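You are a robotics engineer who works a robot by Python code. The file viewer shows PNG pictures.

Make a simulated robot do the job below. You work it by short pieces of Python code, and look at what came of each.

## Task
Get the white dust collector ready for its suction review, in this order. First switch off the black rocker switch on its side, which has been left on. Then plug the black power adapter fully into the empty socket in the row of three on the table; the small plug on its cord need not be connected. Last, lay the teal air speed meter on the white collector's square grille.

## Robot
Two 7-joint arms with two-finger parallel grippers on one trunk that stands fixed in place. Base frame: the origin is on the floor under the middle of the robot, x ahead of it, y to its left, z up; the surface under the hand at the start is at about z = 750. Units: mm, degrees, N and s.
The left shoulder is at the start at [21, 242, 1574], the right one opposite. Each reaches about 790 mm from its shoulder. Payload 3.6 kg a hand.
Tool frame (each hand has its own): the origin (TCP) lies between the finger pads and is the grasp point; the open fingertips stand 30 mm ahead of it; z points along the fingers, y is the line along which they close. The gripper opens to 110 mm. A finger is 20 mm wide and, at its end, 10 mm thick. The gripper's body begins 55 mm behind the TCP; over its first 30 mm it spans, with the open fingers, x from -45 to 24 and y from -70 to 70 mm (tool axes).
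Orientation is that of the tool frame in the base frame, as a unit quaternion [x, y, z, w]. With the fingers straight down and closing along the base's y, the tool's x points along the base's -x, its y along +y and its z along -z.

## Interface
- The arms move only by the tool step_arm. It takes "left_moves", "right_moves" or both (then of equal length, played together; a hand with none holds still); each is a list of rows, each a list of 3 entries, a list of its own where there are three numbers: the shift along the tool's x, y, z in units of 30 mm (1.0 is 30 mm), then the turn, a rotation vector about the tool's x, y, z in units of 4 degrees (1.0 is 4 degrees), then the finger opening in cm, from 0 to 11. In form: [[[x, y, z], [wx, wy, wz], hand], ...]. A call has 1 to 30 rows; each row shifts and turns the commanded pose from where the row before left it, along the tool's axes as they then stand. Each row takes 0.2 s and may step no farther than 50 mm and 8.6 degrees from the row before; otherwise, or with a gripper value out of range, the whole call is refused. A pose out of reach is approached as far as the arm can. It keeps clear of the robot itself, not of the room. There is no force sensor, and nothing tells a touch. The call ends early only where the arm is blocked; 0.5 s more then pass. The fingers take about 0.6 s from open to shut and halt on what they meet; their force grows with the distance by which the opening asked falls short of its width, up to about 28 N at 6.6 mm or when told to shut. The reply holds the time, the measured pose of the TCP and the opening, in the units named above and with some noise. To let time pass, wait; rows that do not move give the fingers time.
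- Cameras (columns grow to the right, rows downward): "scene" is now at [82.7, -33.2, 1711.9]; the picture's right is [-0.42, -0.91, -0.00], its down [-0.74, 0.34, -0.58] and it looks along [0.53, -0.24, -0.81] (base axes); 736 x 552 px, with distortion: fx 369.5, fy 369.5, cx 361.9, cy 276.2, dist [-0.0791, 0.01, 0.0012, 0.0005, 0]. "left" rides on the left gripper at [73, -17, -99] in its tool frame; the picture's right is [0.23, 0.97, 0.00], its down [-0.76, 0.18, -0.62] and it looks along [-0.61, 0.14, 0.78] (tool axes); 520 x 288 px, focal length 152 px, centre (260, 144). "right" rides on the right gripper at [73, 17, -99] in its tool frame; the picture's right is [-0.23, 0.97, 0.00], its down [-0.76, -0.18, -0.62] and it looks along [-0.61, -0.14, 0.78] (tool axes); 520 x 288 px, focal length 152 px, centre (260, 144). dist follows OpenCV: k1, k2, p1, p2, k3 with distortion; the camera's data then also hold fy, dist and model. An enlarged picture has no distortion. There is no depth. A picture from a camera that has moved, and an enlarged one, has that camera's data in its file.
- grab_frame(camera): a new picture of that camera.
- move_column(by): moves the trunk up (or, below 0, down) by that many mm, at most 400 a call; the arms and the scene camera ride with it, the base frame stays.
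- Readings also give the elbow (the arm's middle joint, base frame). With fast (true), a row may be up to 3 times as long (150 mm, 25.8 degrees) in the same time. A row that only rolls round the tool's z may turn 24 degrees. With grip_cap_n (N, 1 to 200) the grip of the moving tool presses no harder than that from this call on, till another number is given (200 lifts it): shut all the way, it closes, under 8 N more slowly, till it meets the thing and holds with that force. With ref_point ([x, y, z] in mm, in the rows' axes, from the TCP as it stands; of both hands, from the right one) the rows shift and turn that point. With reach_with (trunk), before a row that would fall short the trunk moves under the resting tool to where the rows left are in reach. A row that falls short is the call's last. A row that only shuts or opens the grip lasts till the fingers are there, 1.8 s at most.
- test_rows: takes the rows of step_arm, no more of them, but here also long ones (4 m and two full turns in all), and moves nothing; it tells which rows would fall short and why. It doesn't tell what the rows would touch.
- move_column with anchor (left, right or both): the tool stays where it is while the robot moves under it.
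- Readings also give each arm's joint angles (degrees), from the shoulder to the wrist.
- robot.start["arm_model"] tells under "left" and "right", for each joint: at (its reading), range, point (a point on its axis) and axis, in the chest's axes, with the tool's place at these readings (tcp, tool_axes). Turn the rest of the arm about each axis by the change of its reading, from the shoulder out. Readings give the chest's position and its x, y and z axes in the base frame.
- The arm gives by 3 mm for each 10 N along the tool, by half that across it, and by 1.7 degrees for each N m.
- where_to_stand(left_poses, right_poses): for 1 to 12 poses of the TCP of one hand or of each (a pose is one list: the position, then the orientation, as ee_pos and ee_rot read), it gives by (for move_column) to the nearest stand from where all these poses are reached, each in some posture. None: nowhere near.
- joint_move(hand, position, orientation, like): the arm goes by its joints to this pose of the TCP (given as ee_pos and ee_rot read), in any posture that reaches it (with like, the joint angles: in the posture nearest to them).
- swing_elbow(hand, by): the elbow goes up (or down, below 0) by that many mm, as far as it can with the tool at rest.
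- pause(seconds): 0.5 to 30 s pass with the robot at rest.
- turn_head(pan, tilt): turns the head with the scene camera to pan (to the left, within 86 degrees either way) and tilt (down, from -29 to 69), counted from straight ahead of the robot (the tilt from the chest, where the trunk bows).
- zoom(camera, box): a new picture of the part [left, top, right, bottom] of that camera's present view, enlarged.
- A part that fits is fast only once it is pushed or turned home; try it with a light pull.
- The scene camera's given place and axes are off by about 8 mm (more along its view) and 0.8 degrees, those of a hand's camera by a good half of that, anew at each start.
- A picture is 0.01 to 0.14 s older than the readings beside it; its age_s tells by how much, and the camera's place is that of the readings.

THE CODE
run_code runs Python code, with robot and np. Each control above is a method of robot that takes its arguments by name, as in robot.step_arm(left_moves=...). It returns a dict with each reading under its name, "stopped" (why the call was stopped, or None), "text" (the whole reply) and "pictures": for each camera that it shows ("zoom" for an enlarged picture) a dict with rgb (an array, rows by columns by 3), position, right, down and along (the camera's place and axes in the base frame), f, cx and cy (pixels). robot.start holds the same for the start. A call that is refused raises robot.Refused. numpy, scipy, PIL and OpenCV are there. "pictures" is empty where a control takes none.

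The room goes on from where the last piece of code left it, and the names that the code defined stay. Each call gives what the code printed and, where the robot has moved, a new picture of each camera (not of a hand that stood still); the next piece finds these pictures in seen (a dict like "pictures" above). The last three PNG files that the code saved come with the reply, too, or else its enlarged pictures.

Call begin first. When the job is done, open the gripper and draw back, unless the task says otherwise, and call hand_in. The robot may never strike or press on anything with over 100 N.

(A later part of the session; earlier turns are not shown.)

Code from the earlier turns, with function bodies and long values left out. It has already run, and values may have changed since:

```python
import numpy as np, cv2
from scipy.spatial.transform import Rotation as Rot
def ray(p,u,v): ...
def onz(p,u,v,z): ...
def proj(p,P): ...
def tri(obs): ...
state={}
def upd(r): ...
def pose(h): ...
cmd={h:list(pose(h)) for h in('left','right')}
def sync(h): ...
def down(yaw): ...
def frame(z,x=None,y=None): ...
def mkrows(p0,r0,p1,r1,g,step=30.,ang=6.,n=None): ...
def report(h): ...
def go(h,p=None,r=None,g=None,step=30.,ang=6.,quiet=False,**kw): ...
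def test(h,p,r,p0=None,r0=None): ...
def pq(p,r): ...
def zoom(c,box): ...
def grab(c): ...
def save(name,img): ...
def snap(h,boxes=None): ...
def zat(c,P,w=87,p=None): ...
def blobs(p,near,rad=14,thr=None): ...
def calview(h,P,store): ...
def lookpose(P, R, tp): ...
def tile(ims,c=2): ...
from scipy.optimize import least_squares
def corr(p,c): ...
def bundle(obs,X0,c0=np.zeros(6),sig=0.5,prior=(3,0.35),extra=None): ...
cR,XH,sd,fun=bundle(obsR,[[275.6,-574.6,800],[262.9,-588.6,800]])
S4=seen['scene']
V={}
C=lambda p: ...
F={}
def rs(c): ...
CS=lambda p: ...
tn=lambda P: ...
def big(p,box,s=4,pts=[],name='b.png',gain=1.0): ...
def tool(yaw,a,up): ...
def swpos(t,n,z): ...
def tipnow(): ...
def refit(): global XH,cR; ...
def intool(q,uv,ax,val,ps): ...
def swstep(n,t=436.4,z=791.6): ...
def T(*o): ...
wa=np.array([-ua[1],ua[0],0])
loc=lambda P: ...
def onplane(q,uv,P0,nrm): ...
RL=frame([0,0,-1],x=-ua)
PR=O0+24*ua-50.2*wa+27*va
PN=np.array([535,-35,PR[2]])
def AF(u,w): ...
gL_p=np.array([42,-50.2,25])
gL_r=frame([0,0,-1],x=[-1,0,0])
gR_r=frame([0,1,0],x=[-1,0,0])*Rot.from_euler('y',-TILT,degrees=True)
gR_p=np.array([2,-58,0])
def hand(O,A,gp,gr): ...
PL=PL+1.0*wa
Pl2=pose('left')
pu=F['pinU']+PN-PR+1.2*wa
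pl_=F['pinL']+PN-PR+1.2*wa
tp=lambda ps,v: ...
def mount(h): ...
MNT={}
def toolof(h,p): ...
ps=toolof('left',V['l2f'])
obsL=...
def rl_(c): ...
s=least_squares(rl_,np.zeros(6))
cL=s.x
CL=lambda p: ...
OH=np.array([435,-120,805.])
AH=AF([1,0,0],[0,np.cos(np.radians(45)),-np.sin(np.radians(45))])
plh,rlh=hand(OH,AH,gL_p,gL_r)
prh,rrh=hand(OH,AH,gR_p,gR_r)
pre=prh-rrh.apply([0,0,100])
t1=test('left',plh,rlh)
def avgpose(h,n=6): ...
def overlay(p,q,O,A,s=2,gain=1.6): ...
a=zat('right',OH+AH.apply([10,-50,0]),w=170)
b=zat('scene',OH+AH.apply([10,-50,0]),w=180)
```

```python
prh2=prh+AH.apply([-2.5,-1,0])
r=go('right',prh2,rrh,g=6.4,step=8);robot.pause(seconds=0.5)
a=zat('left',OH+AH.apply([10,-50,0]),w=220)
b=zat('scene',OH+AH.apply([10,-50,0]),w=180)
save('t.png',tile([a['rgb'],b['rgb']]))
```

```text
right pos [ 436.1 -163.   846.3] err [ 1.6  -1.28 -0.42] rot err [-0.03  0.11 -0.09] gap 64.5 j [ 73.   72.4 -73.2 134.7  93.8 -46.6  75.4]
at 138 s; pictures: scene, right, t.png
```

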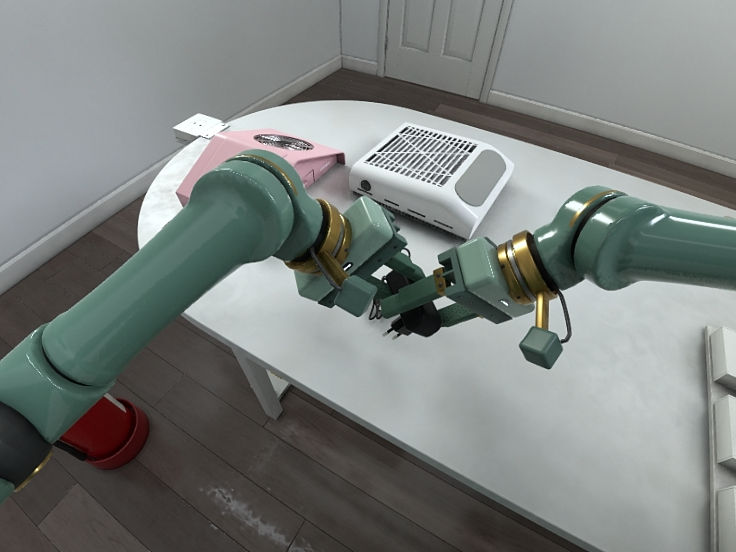

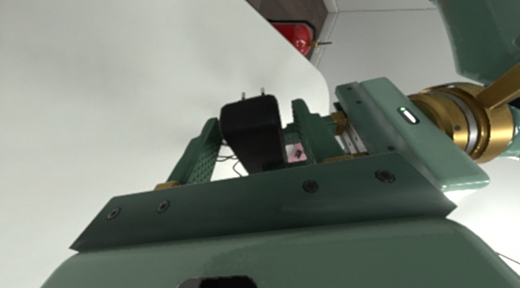

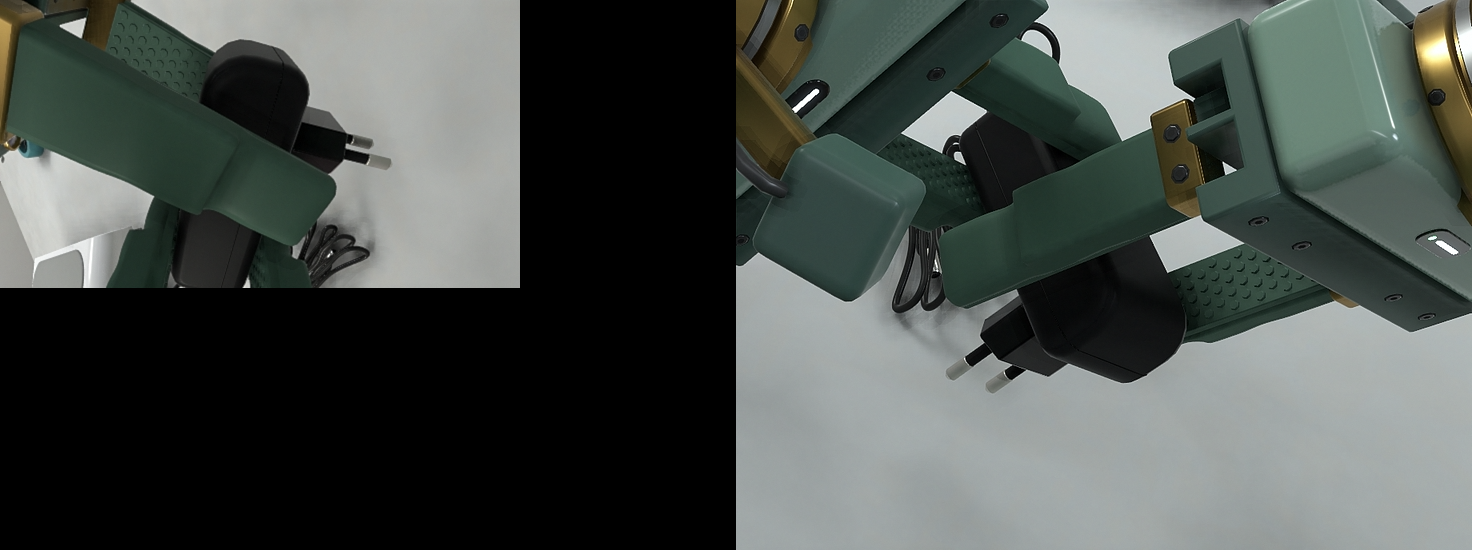

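```python
r=go('right',g=0)
if 38<state['right_finger_gap']<48:
    r=go('left',g=5)
    r=go('left',plh-rlh.apply([0,0,60]),rlh,step=12)
    r=go('left',g=11)
    psR=avgpose('right');psL=avgpose('left')
    V['p_r']=zoom('right',[210,70,297,118])
    V['p_l']=zat('left',OH+AH.apply([0,-15,0]),w=87)
    V['p_s']=zat('scene',OH+AH.apply([0,-25,0]),w=123)
    save('t.png',tile([big(V['p_r'],[0,0,520,288],2,name=None,gain=1.3),big(V['p_l'],[0,0,520,288],2,name=None,gain=1.3)],1))
    save('t2.png',big(V['p_s'],[160,140,520,420],3,name=None,gain=1.3))
```

```text
right pos [ 436.  -163.2  846.8] err [ 1.5  -1.48  0.08] rot err [-0.03  0.17  0.06] gap 43.0 j [ 73.   72.4 -73.1 134.7  94.1 -46.7  75.2]
left pos [ 476.  -138.7  859.6] err [-1.   -0.88  1.43] rot err [ 0.08 -0.02  0.26] gap 50.6 j [ 69.    5.3 -59.6  97.8  89.9 -86.1  99.8]
left pos [475.3 -96.4 901.5] err [-1.7  -1.01  0.9 ] rot err [ 0.08 -0.02  0.26] gap 50.6 j [ 73.4  11.9 -57.2 105.2  98.  -89.8 104.5]
left pos [475.7 -96.4 901.9] err [-1.3  -1.01  1.3 ] rot err [-0.03  0.24  0.27] gap 109.8 j [ 73.6  11.9 -57.2 105.   98.3 -89.9 104.5]
at 148 s; pictures: scene, right, left, t.png, t2.png
```

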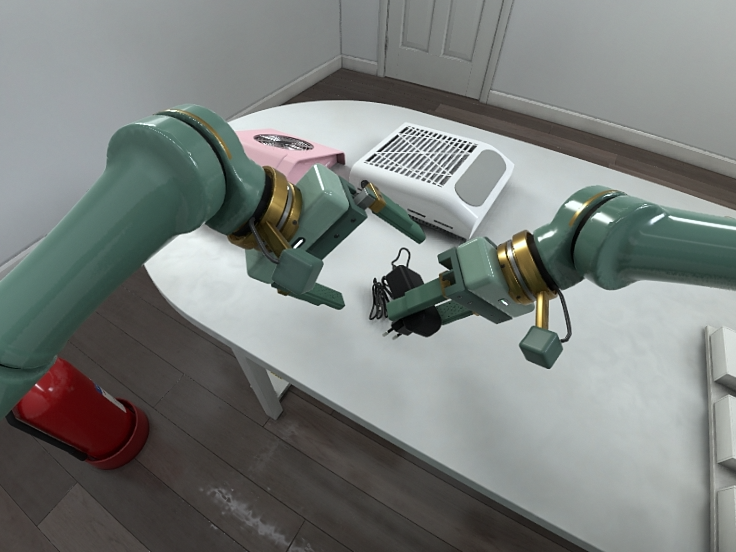

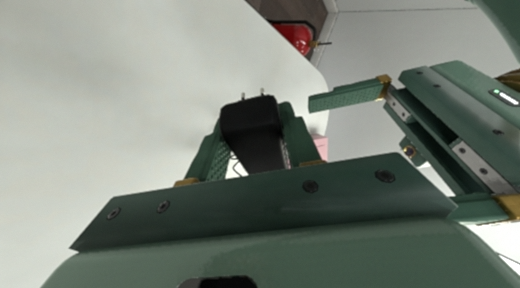

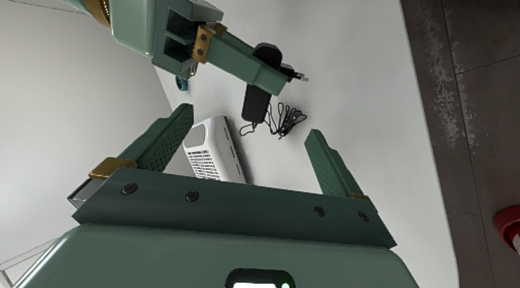

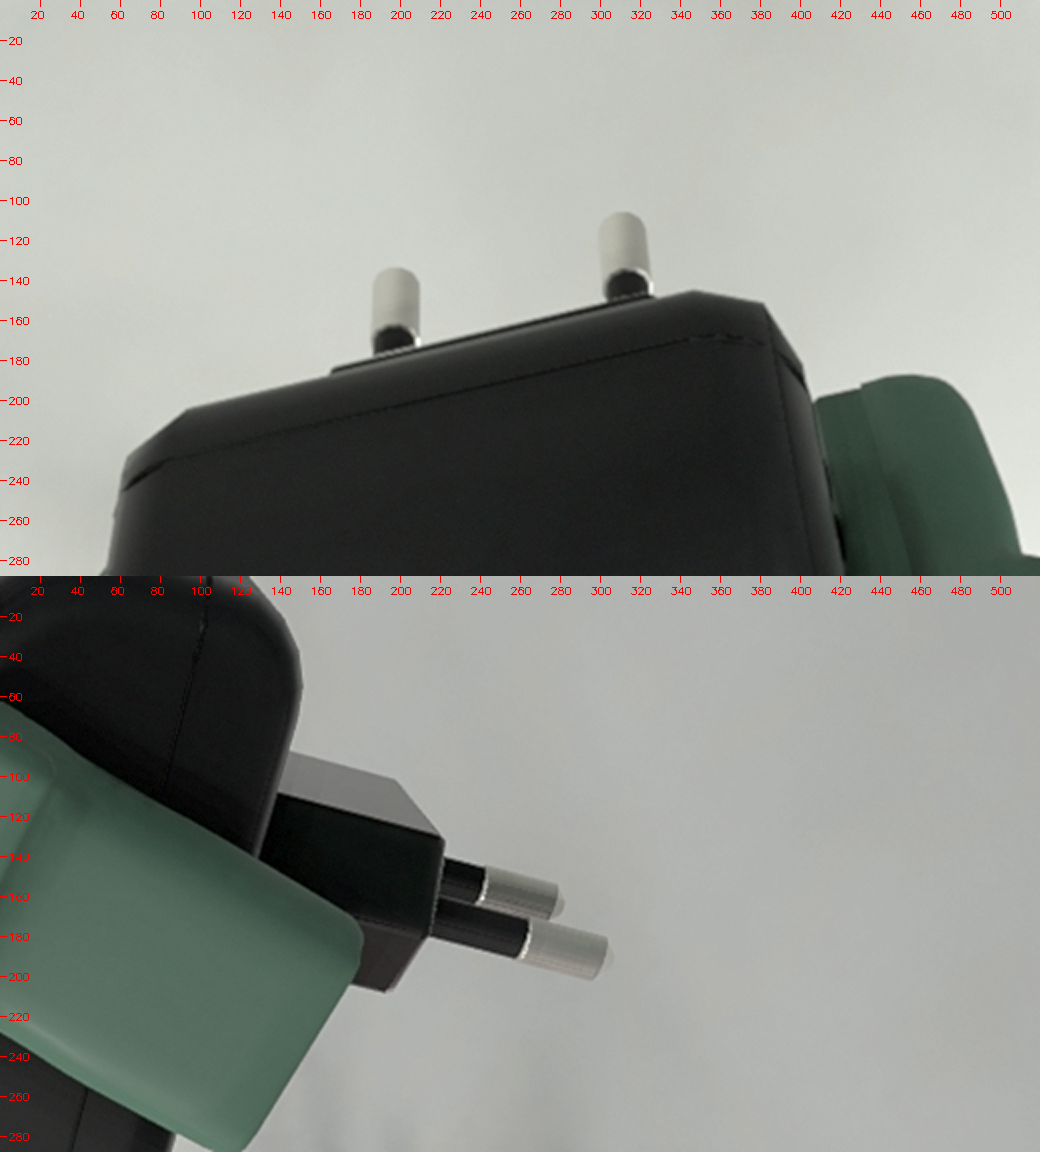

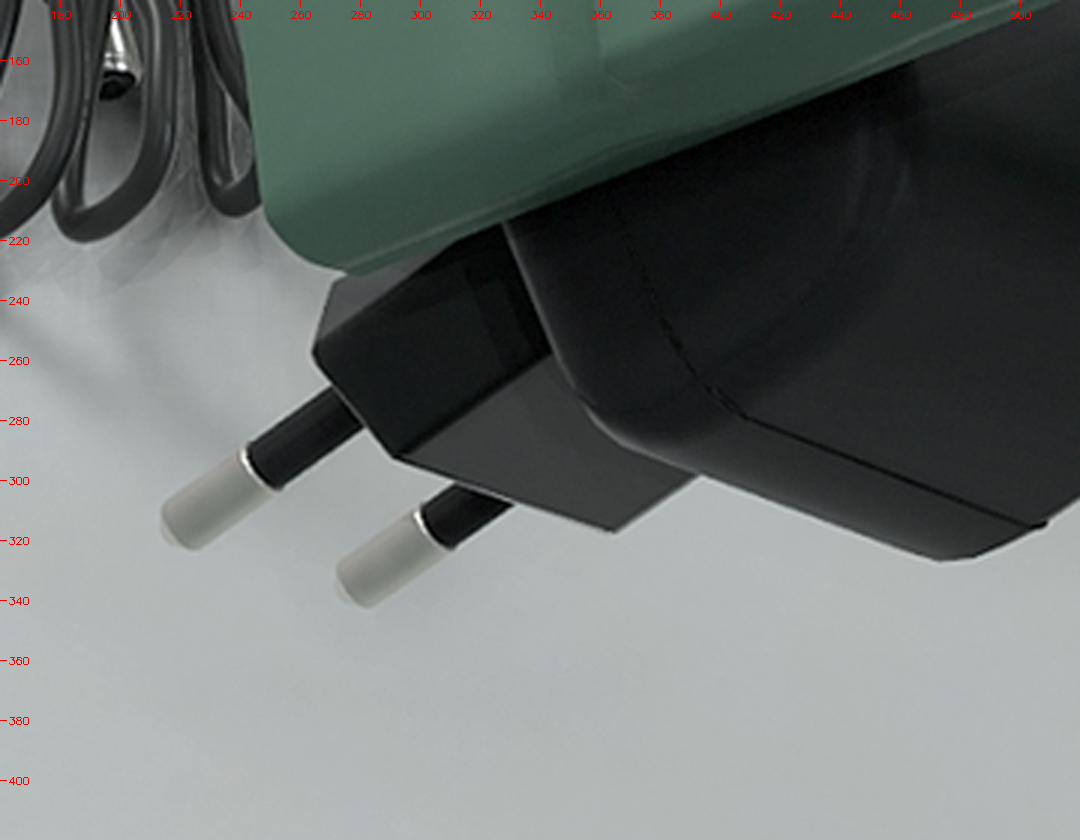

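```python
def recam(h,p,ps):
    q=dict(p);Rc=(ps[1]*MNT[h][1]).as_matrix()
    q['position']=ps[0]+ps[1].apply(MNT[h][0]);q['right'],q['down'],q['along']=Rc[:,0],Rc[:,1],Rc[:,2]
    return corr(q,cR if h=='right' else cL)
qr=recam('right',V['p_r'],psR);ql=recam('left',V['p_l'],psL);qs=CS(V['p_s'])
it=lambda X,ps:ps[1].inv().apply(X-ps[0])
pins={}
for k,a,b,c in [('U',(311,115),(302,191),(219.5,316)),('L',(197.5,143),(277,162),(278,335.5)),('Ub',(313.5,143.5),(263,181),(247,295.5)),('Lb',(197.5,172),(242,154.5),(305.5,315.5))]:
    X,e=tri([(qr,*a),(ql,*b),(qs,*c)]);X2,e2=tri([(qr,*a),(ql,*b)]);X3,e3=tri([(qr,*a),(qs,*c)])
    pins[k]=it(X,psR);print(k,pins[k],e,'| r+l',it(X2,psR),e2[0],'| r+s',it(X3,psR),e3[0])
print('spacing',np.linalg.norm(pins['U']-pins['L']))
d=pins['U']+pins['L']-pins['Ub']-pins['Lb'];d/=np.linalg.norm(d);print('dir',d,np.degrees(np.arctan2(d[0],d[2])))
wl=psR[1].inv().apply(psL[1].apply([0,1,0]));print('from left grip',wl,np.degrees(np.arctan2(wl[0],wl[2])))
print('nominal tip',gR_r.inv().apply(-gR_p))
```

```text
U [16.42  9.78 54.79] [0.41 0.47 0.85] | r+l [16.03 10.02 54.71] 0.061322811179875744 | r+s [16.78  9.92 54.5 ] 0.6009016533005415
L [16.29 -9.71 54.9 ] [0.47 0.36 0.81] | r+l [15.94 -9.51 54.67] 0.03531460079100377 | r+s [16.47 -9.67 54.94] 0.6367274868362748
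Ub [14.39  9.67 47.45] [0.41 0.45 0.83] | r+l [14.01  9.88 47.34] 0.04663562680854424 | r+s [14.72  9.79 47.24] 0.5984220671705348
Lb [14.13 -9.79 47.72] [0.51 0.36 0.85] | r+l [13.74 -9.56 47.63] 0.05240687328553549 | r+s [14.45 -9.62 47.43] 0.6605550854896679
spacing 19.49346087214913
dir [0.28 0.01 0.96] 16.085543891761574
from left grip [0.26 0.   0.97] 15.036483262072062
nominal tip [16.94 -0.   55.51]
at 148 s; pictures: none, as the robot has not moved
```

```python
pinT=np.array([16.1,0.1,54.7]);gR2=frame([0,1,0],x=[-1,0,0])*Rot.from_euler('y',-15.3,degrees=True)
def plugpose(P,yaw,ph=90):
    A=Rot.from_euler('z',yaw,degrees=True)*AF([1,0,0],[0,np.cos(np.radians(ph)),-np.sin(np.radians(ph))])
    R=A*gR2; return np.array(P,float)-R.apply(pinT),R
r=go('left',[470,80,980],rlh,step=25)
for nm,uv,z in [('drill tip',(672,339),755),('strip far L',(601,346),760),('meter near',(527,291),755),('meter near2',(548,287),755),('gold',(710,302),755),('file',(637,257),752),('mug',(700,395),760)]:
    print(nm,onz(CS(S4),*uv,z))
r=go('right',*plugpose([400,-280,800],-20),step=12,ang=4)
print(state['right_elbow'])
r=upd(robot.turn_head(pan=-40,tilt=45))
```

```text
left pos [471.3  80.8 981.5] err [1.3 0.8 1.5] rot err [0.18 0.13 0.32] gap 109.8 j [ 78.1  40.5 -44.  118.7 127.7 -96.7 100.7]
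drill tip [ 319.76 -774.59  755.  ]
strip far L [ 348.76 -600.88  760.  ]
meter near [ 517.87 -528.7   755.  ]
meter near2 [ 515.5  -583.64  755.  ]
gold [ 373.23 -952.58  755.  ]
file [ 542.52 -877.62  752.  ]
mug [ 200.57 -728.75  760.  ]
right pos [ 411.6 -253.3  853.6] err [10.6  27.17 -3.41] rot err [10.35 -1.44  4.27] gap 43.0 j [ 86.8  73.5 -76.  143.7  99.6 -96.5 116.7]
[230.9, -532.8, 1031.9]
at 154 s; pictures: scene, right, left
```

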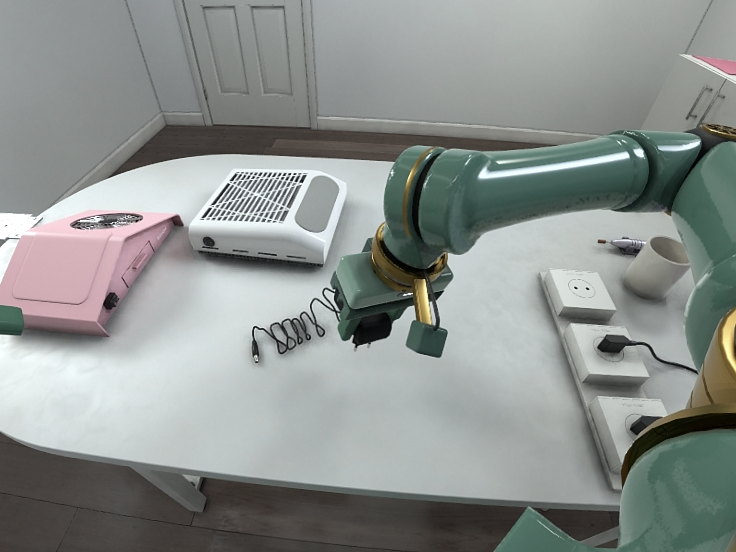

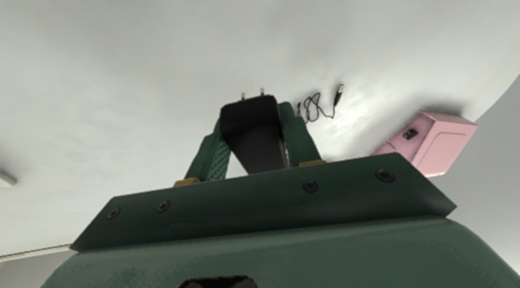

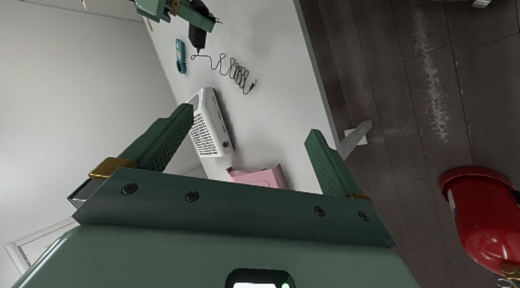

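```python
r=upd(robot.move_column(by=170,anchor='both'));print(r['text'])
sync('right');sync('left')
P,R=plugpose([400,-300,800],-20)
test('right',P,R)
Hc=XH.mean(0);dh=XH[0]-XH[1];yawH=np.degrees(np.arctan2(dh[1],dh[0]))-90;print(Hc,yawH)
for P in ([420,-480,800],[400,-620,820],Hc+[0,0,30],Hc+[0,0,-18]): test('right',*plugpose(P,yawH))
```

```text
t: 157.6
left_ee_pos: [470.6, 78.9, 980.2]
left_ee_rot: [-0.002, 0.924, -0.381, -0.002]
left_finger_gap: 109.8
left_joint angles: [48.3, 33.4, -44.7, 100.3, 110.3, -88.8, 71.9]
left_elbow: [254.4, 395.0, 1047.0]
right_ee_pos: [410.1, -252.4, 852.7]
right_ee_rot: [0.147, 0.978, 0.072, 0.128]
right_finger_gap: 43.0
right_joint angles: [62.7, 60.5, -90.4, 117.5, 67.5, -70.4, 103.4]
right_elbow: [207.1, -500.9, 1136.9]
trunk travel left (down, up): [-350.0, 413.0]
chest position: [38.4, -1.0, 1234.5]
chest axes: [[0.9942, 0.0, -0.1073], [0.0, 1.0, 0.0001], [0.1073, -0.0001, 0.9942]]
head pan, tilt: [-40.0, 45.0]
every row is in reach
[ 279.03 -590.7   782.65] -44.90228488405946
every row is in reach
every row is in reach
every row is in reach
every row is in reach
at 158 s; pictures: scene
```

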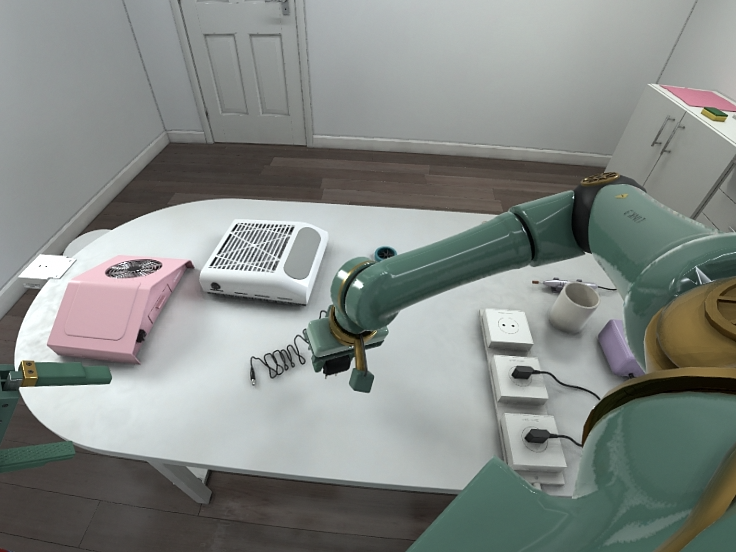

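```python
_go=go
def go(h,*a,**k):
    r=_go(h,*a,**k)
    if 'out of reach' in r['text'] or 'short' in r['text']:
        print('SHORT',[l for l in r['text'].split('\n') if 'reach' in l or 'short' in l]); sync(h)
    return r
r=go('right',*plugpose([385,-330,805],-40),step=12,ang=4)
r=go('right',*plugpose([365,-520,812],yawH),step=12,ang=4)
print(state['right_elbow'])
```

```text
right pos [ 386.5 -332.3  862.2] err [ 0.73 -1.52  0.19] rot err [-0.23 -0.15 -0.03] gap 43.0 j [ 63.2  66.4 -90.2 120.7  72.1 -88.6 129.8]
right pos [ 365.  -522.9  869.6] err [-0.71 -2.06  0.59] rot err [ 0.05 -0.14 -0.03] gap 43.0 j [ 58.9  87.5 -86.4 106.2  77.  -62.6  94. ]
[94.1, -553.3, 1210.7]
at 164 s; pictures: scene, right
```

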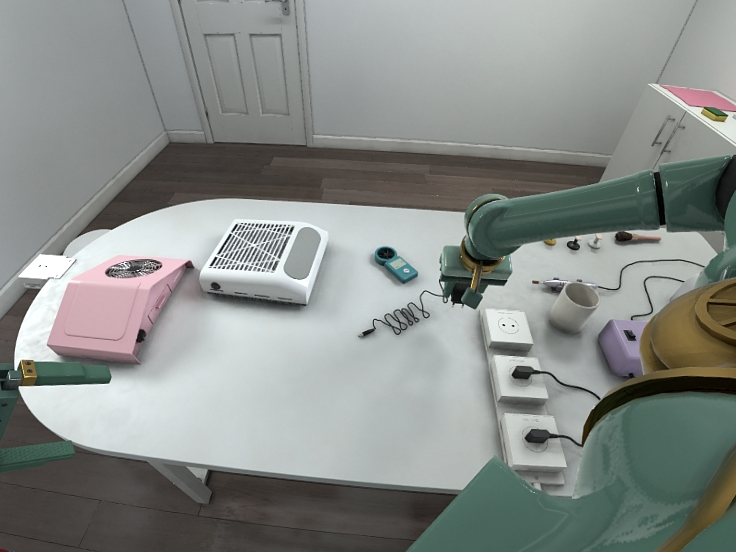

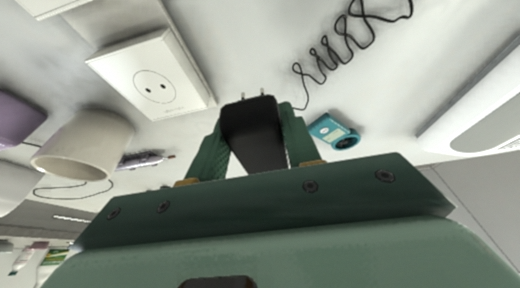

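```python
near=[]
def holeview(n=5):
    ps=avgpose('right',n)
    p=grab('right');q=recam('right',p,ps);u,v=proj(q,Hc)
    z=zoom('right',[u-43.5,max(v-24,0),u+43.5,max(v-24,0)+48])
    b=blobs(z,None);q=recam('right',z,ps)
    out=[]
    for X in XH:
        g=proj(q,X); c=min(b,key=lambda x:np.linalg.norm(x[0]-g)) if b else None
        out.append(None if c is None or np.linalg.norm(c[0]-g)>25 else c[0]+0.5)
        print('pred',g,'seen',out[-1])
    near.append((z,ps,out));print('pin',ps[0]+ps[1].apply(pinT),'rot err',np.degrees((ps[1]*cmd['right'][1].inv()).as_rotvec()))
    return z
ims=[holeview()['rgb']]
r=go('right',*plugpose([335,-610,815],yawH),step=12);ims.append(holeview()['rgb'])
r=go('right',*plugpose(Hc+[0,0,35],yawH),step=12);ims.append(holeview()['rgb'])
r=go('right',*plugpose(Hc+[0,0,14],yawH),step=8);ims.append(holeview()['rgb'])
save('t.png',tile(ims))
```

```text
pred [303.81 132.4 ] seen [296.74 130.19]
pred [217.   155.47] seen [208.01 153.85]
pin [ 364.14 -521.5   812.79] rot err [ 0.05 -0.14 -0.03]
right pos [ 334.7 -611.5  872.3] err [-1.01 -0.66  0.29] rot err [ 0.05 -0.14 -0.03] gap 43.0 j [ 56.1  93.4 -86.6  95.   86.2 -51.   71.2]
pred [321.49 123.2 ] seen [310.26 103.46]
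pred [199.95 161.79] seen [185.14 143.74]
pin [ 334.24 -610.48  815.23] rot err [ 0.05 -0.14 -0.03]
right pos [ 280.2 -592.6  875.2] err [ 0.47 -1.05  0.55] rot err [-0.   -0.24  0.08] gap 43.0 j [ 59.  101.3 -95.1 106.4  77.6 -46.5  77.7]
pred [308.97 131.08] seen [304.75 124.21]
pred [211.37 156.37] seen [204.5  150.39]
pin [ 279.94 -591.74  818.39] rot err [ 0.05 -0.14 -0.03]
right pos [ 280.6 -592.8  853.9] err [ 0.87 -1.25  0.25] rot err [ 0.05 -0.14 -0.03] gap 43.0 j [ 57.5  98.7 -97.  104.   74.2 -43.   79.2]
pred [313.39 131.16] seen [314.94 127.59]
pred [207.83 157.44] seen [206.67 154.7 ]
pin [ 280.04 -591.88  797.07] rot err [ 0.05 -0.14 -0.03]
at 181 s; pictures: scene, right, t.png
```

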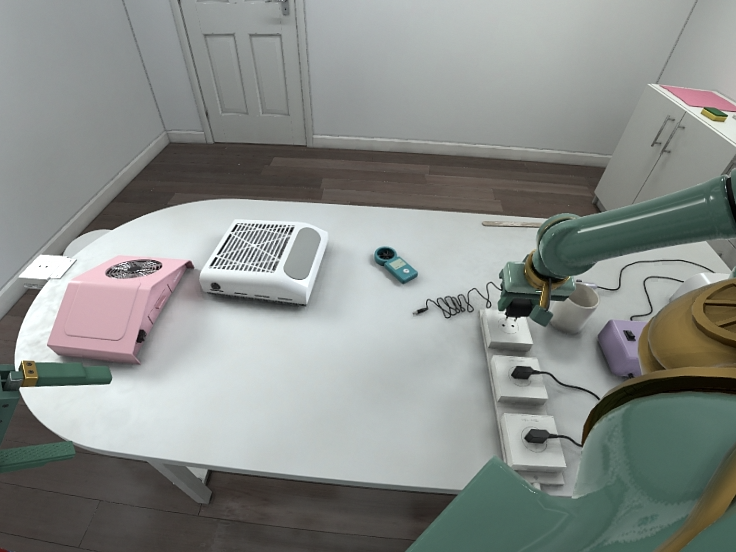

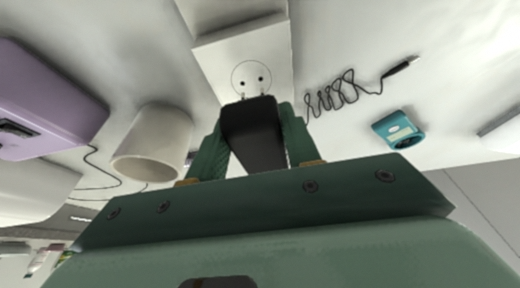

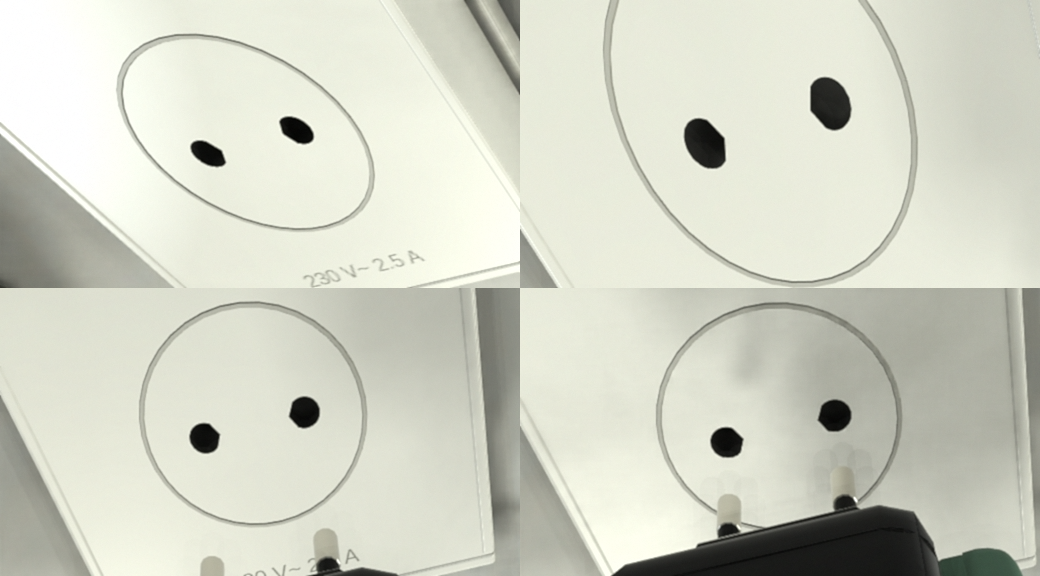

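```python
for i in (0,1):
    print(tri([(recam('right',z,ps),*o[i]) for z,ps,o in near]))
    print('  last two',tri([(recam('right',z,ps),*o[i]) for z,ps,o in near[-2:]]))
# depth from spacing, in the tool frame
z,ps,o=near[-1];q=recam('right',z,ps)
for zz in (780,782,784,786):
    a,b=onz(q,*o[0],zz),onz(q,*o[1],zz);print(zz,(a+b)/2,np.linalg.norm(a-b),np.degrees(np.arctan2(*(a-b)[[1,0]])))
print([proj(q,ps[0]+ps[1].apply(pins[k])) for k in 'UL'])
zs=zat('scene',Hc+[0,0,10],w=123);q=CS(zs)
pp=ps[0]+ps[1].apply(pinT)
save('t.png',big(zs,[200,140,540,400],3,pts=[proj(q,XH[0]),proj(q,XH[1])]+[proj(q,ps[0]+ps[1].apply(pins[k])) for k in 'UL'],name=None))
save('t2.png',big(z,[130,80,390,288],4,name=None))
```

```text
(array([ 284.3 , -582.34,  784.56]), array([0.64, 0.7 , 0.55, 0.56]))
  last two (array([ 281.19, -578.52,  793.65]), array([0.45, 0.45]))
(array([ 270.77, -595.93,  784.63]), array([0.63, 0.68, 0.58, 0.56]))
  last two (array([ 269.14, -592.74,  790.99]), array([0.52, 0.52]))
780 [ 279.62 -591.52  780.  ] 19.815735574575335 45.23623570128141
782 [ 278.97 -590.5   782.  ] 19.549185078515055 45.23623570128151
784 [ 278.32 -589.49  784.  ] 19.282634582454815 45.236235701281494
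786 [ 277.66 -588.47  786.  ] 19.01608408639445 45.23623570128136
[array([321.06, 186.12]), array([207.73, 213.46])]
at 181 s; pictures: t.png, t2.png
```

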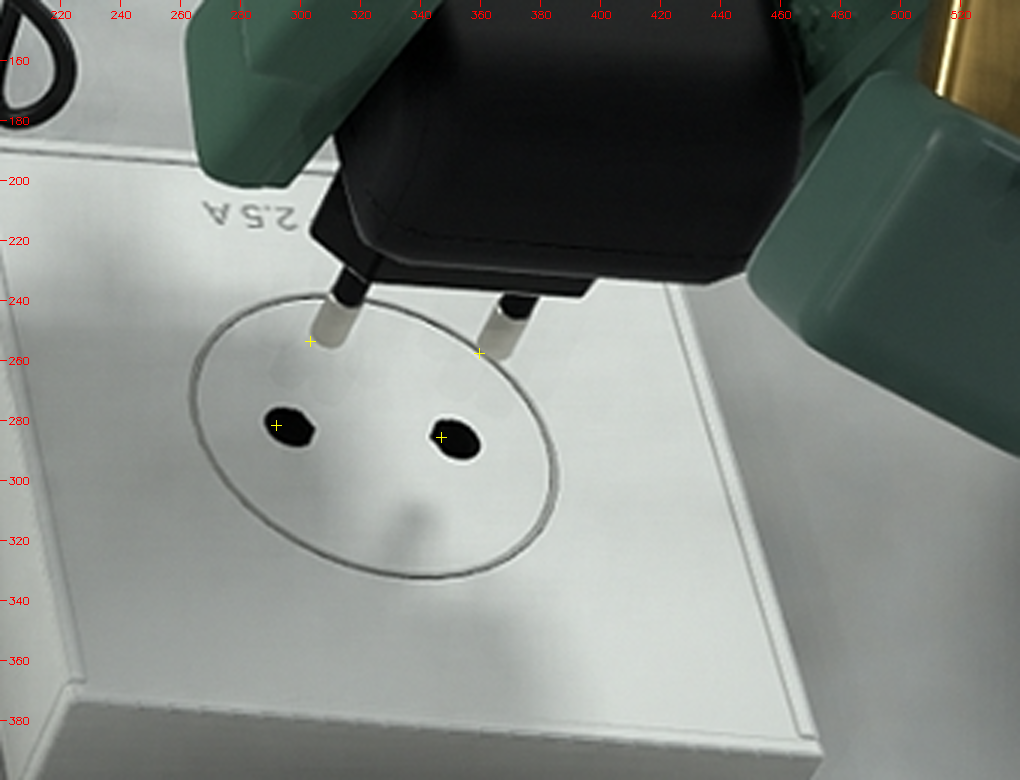

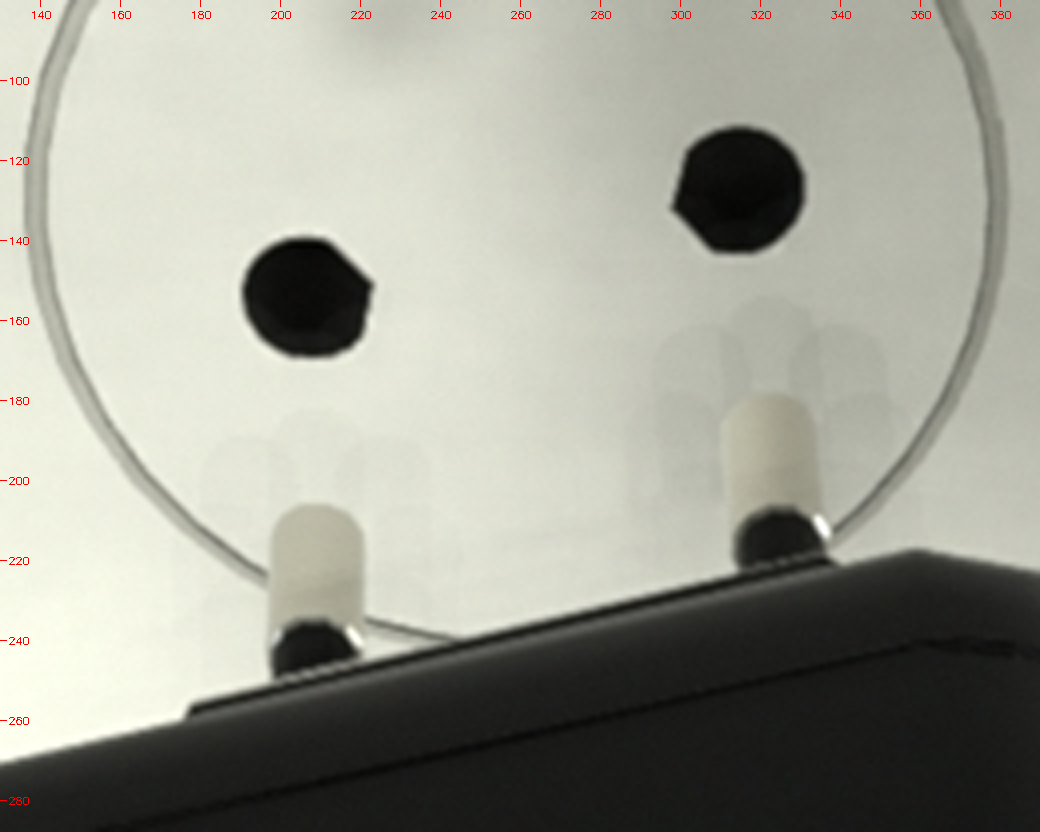

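```python
uH=np.array([np.cos(np.radians(yawH)),np.sin(np.radians(yawH)),0]);vH=np.array([-uH[1],uH[0],0])
uvz=lambda d:np.array([d@uH,d@vH,d[2]])
def rel(ps,views):
    PU,PL_=[ps[0]+ps[1].apply(pins[k]) for k in 'UL'];out=[]
    for i,Pp in enumerate((PU,PL_)):
        o=[]
        for q,pp,hh in views:
            off=(proj(q,PU)+proj(q,PL_))/2-np.mean(pp,0)
            o.append((q,*(np.array(hh[i])+off)))
        X,e=tri(o);out.append(X);print('hole-pin',uvz(X-Pp),e,X)
    return out
print([ (c+0.5,a) for c,a in blobs(zs,None)])
hs=rel(ps,[(recam('right',z,ps),[(322.5,187),(209,214.5)],o),(CS(zs),[(309.5,251),(365.5,255)],[(296.3,282.2),(351.6,286.3)])])
# side view with the left camera
for P,zd in [([420,-290,930],[-0.1,-0.95,-0.3]),([400,-250,950],[0,-0.9,-0.4]),([430,-200,950],[0.1,-0.9,-0.4])]:
    test('left',P,frame(zd,x=[0,0,1]));test('left',P,frame(zd,x=[-1,0,0.3]))
```

```text
[(array([296.5 , 282.35]), np.int32(165)), (array([351.96, 286.48]), np.int32(159))]
hole-pin [ -0.95  -0.02 -16.41] [0.11 0.11] [ 285.99 -584.17  780.51]
hole-pin [ -0.16  -0.47 -17.61] [0. 0.] [ 272.58 -598.96  779.19]
every row is in reach
every row is in reach
every row is in reach
every row is in reach
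every row is in reach
every row is in reach
at 181 s; pictures: scene
```

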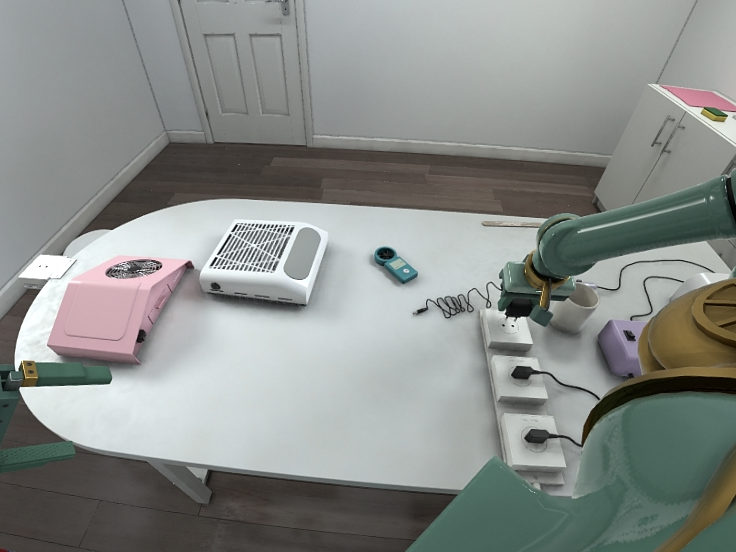

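```python
Robs=frame([-0.2,-0.95,-0.25],x=[0,0,1]);Pobs=[445,-290,890]
t=test('left',Pobs,Robs)
if 'every row' in t['text']:
    r=go('left',Pobs,Robs,step=25);print(state['left_elbow'])
    robot.pause(seconds=0.7)
    zl=zat('left',Hc+[0,0,20],w=87)
    big(zl,[0,0,520,288],2)
```

```text
left hand would fall short: row 7 (row 7: joint 2 at its end (1 is at the shoulder); short by 40.0 mm and 9.0 degrees; the last pose is in reach with the trunk moved by -150.0 mm; with reach_with the robot looks for a place from which the rows are in reach)
at 181 s; pictures: scene
```

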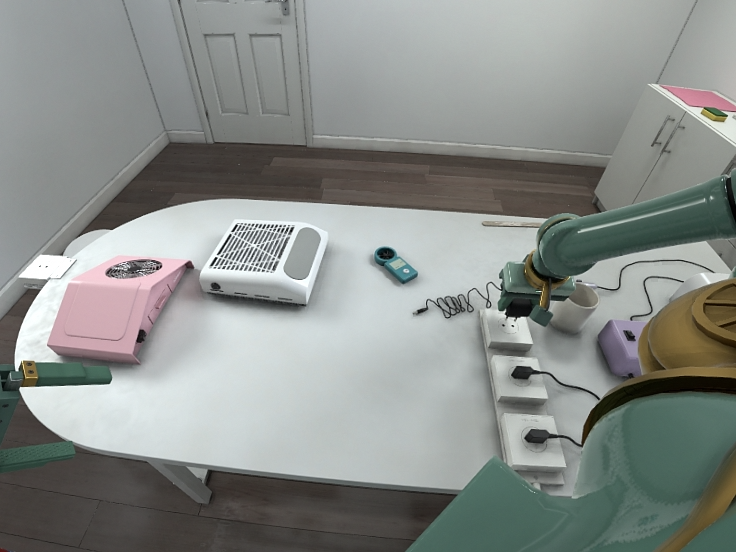

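```python
Robs=frame([-0.1,-0.95,-0.2],x=[0,0,1]);Pobs=[430,-265,900]
t=test('left',Pobs,Robs)
if 'every row' in t['text']:
    r=go('left',Pobs,Robs,step=25);print(state['left_elbow'])
    robot.pause(seconds=0.7)
    zl=zat('left',Hc+[0,0,20],w=87)
    big(zl,[0,0,520,288],2)
```

```text
every row is in reach
left pos [ 428.8 -264.   900.9] err [-1.2  1.   0.9] rot err [-0.22  0.03  0.25] gap 109.8 j [ 47.6 -17.4 -59.2  39.3 127.8 -52.   97.4]
[261.7, 125.9, 1029.1]
at 186 s; pictures: scene, left, b.png
```

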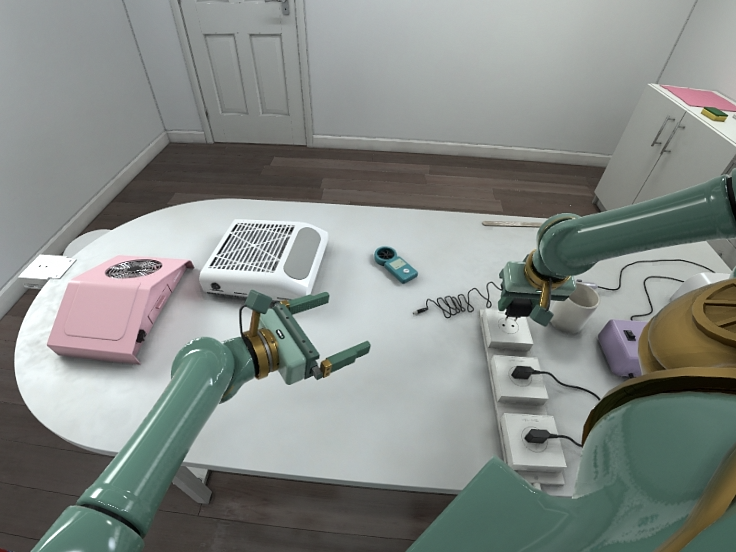

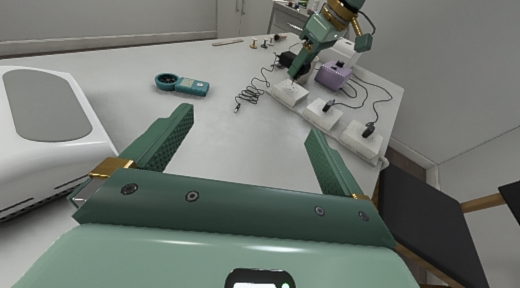

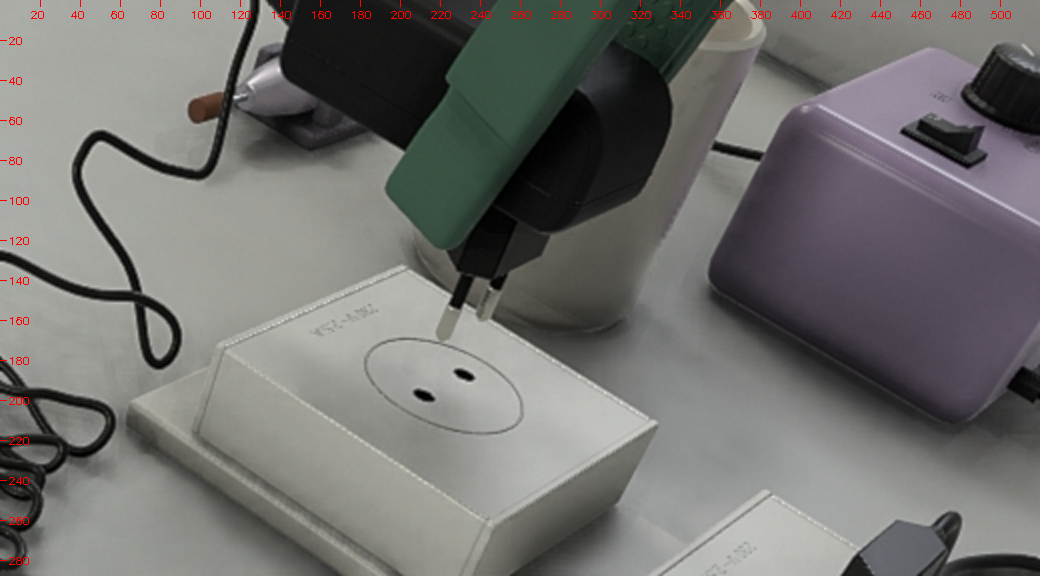

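```python
def trio(ps=None):
    ps=avgpose('right',4)
    zr=zoom('right',[210,62,297,110]);zl=zat('left',Hc+[0,0,15],w=87)
    return ps,zr,zl
ps,zr,zl=trio()
print([(c+0.5,a) for c,a in blobs(zr,None)])
save('t.png',big(zl,[190,110,280,210],9,name=None))
save('t2.png',big(zr,[130,40,390,220],4,name=None))
```

```text
[(array([303.66, 101.98]), np.int32(810)), (array([195.29, 129.18]), np.int32(726))]
at 188 s; pictures: scene, t.png, t2.png
```

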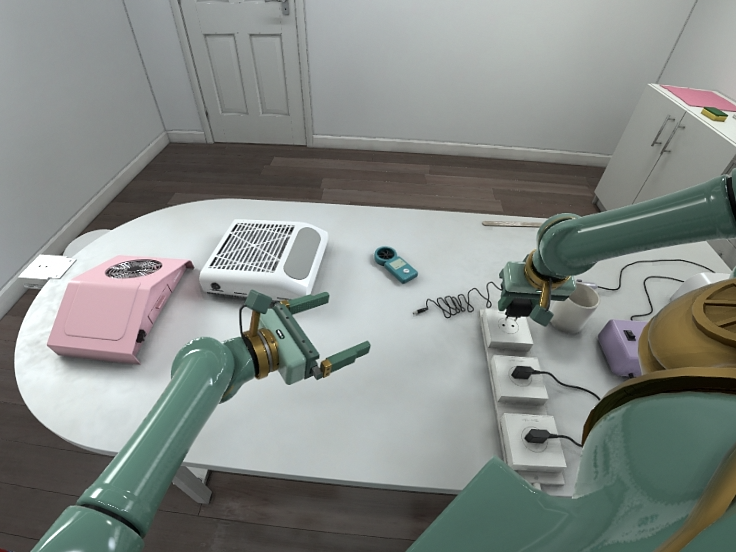

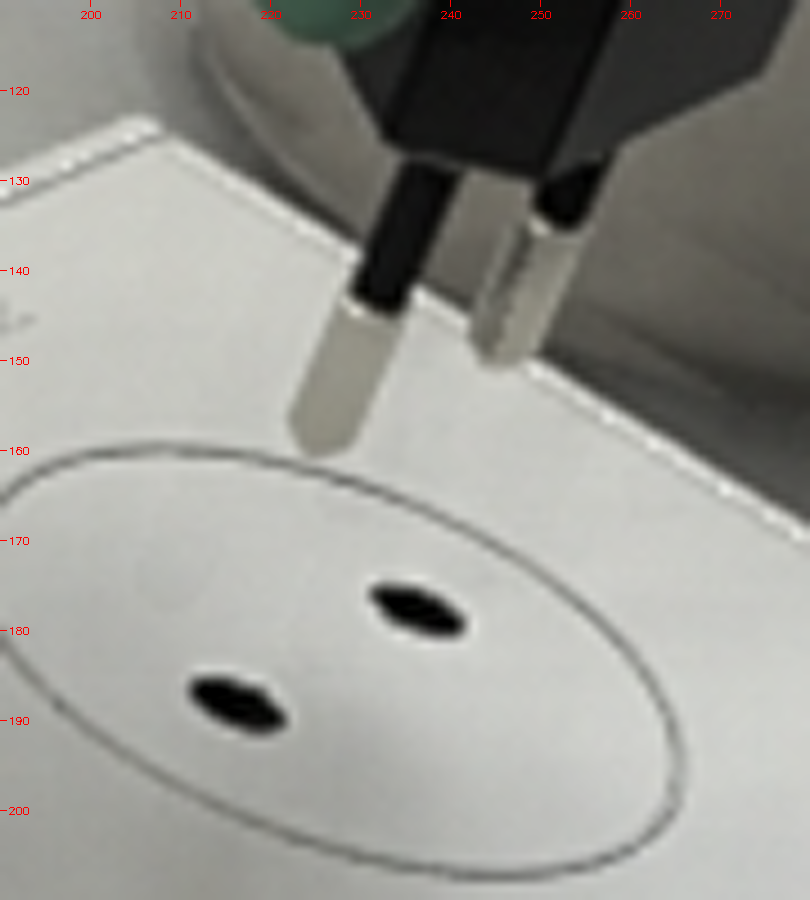

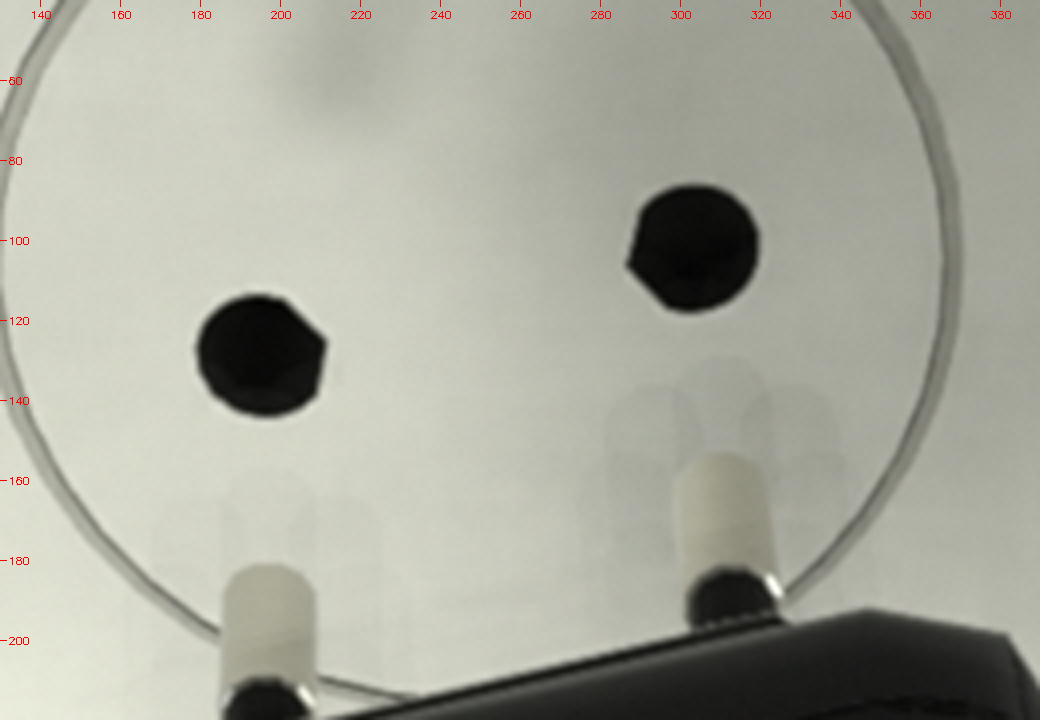

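```python
hs=rel(ps,[(recam('right',zr,ps),[(310.5,162),(197.3,189.5)],[(303.66,101.98),(195.29,129.18)]),(CL(zl),[(225.7,157.3),(246,147.3)],[(216.3,188.3),(236.4,177.7)])])
pp=ps[0]+ps[1].apply(pinT);PUL=np.mean([ps[0]+ps[1].apply(pins[k]) for k in 'UL'],0)
d=np.mean(hs,0)-PUL;print(uvz(d))
Pcur=Hc+[0,0,14]
Pal=Pcur+d   # commanded pin place at which the pins' cylinder ends meet the socket face
print(Pal)
r=go('right',*plugpose(Pal+[0,0,4],yawH),step=4)
ps,zr,zl=trio()
print(ps[0]+ps[1].apply(pinT),np.mean(hs,0))
save('t.png',tile([big(zl,[190,130,280,210],9,name=None),big(zr,[130,70,390,220],4,name=None)],1))
```

```text
hole-pin [ -1.64   0.21 -15.46] [0.14 0.14] [ 285.66 -583.75  781.39]
hole-pin [ -1.69   0.08 -15.41] [0.14 0.14] [ 271.88 -597.71  781.31]
[ -1.66   0.14 -15.43]
[ 277.95 -589.43  781.21]
right pos [ 280.2 -591.8  842.7] err [ 1.55 -1.53  0.48] rot err [ 0.05 -0.14 -0.03] gap 42.5 j [ 56.8  97.5 -97.9 103.   72.3 -41.3  80.4]
[ 279.79 -590.77  785.96] [ 278.77 -590.73  781.35]
at 191 s; pictures: scene, right, t.png
```

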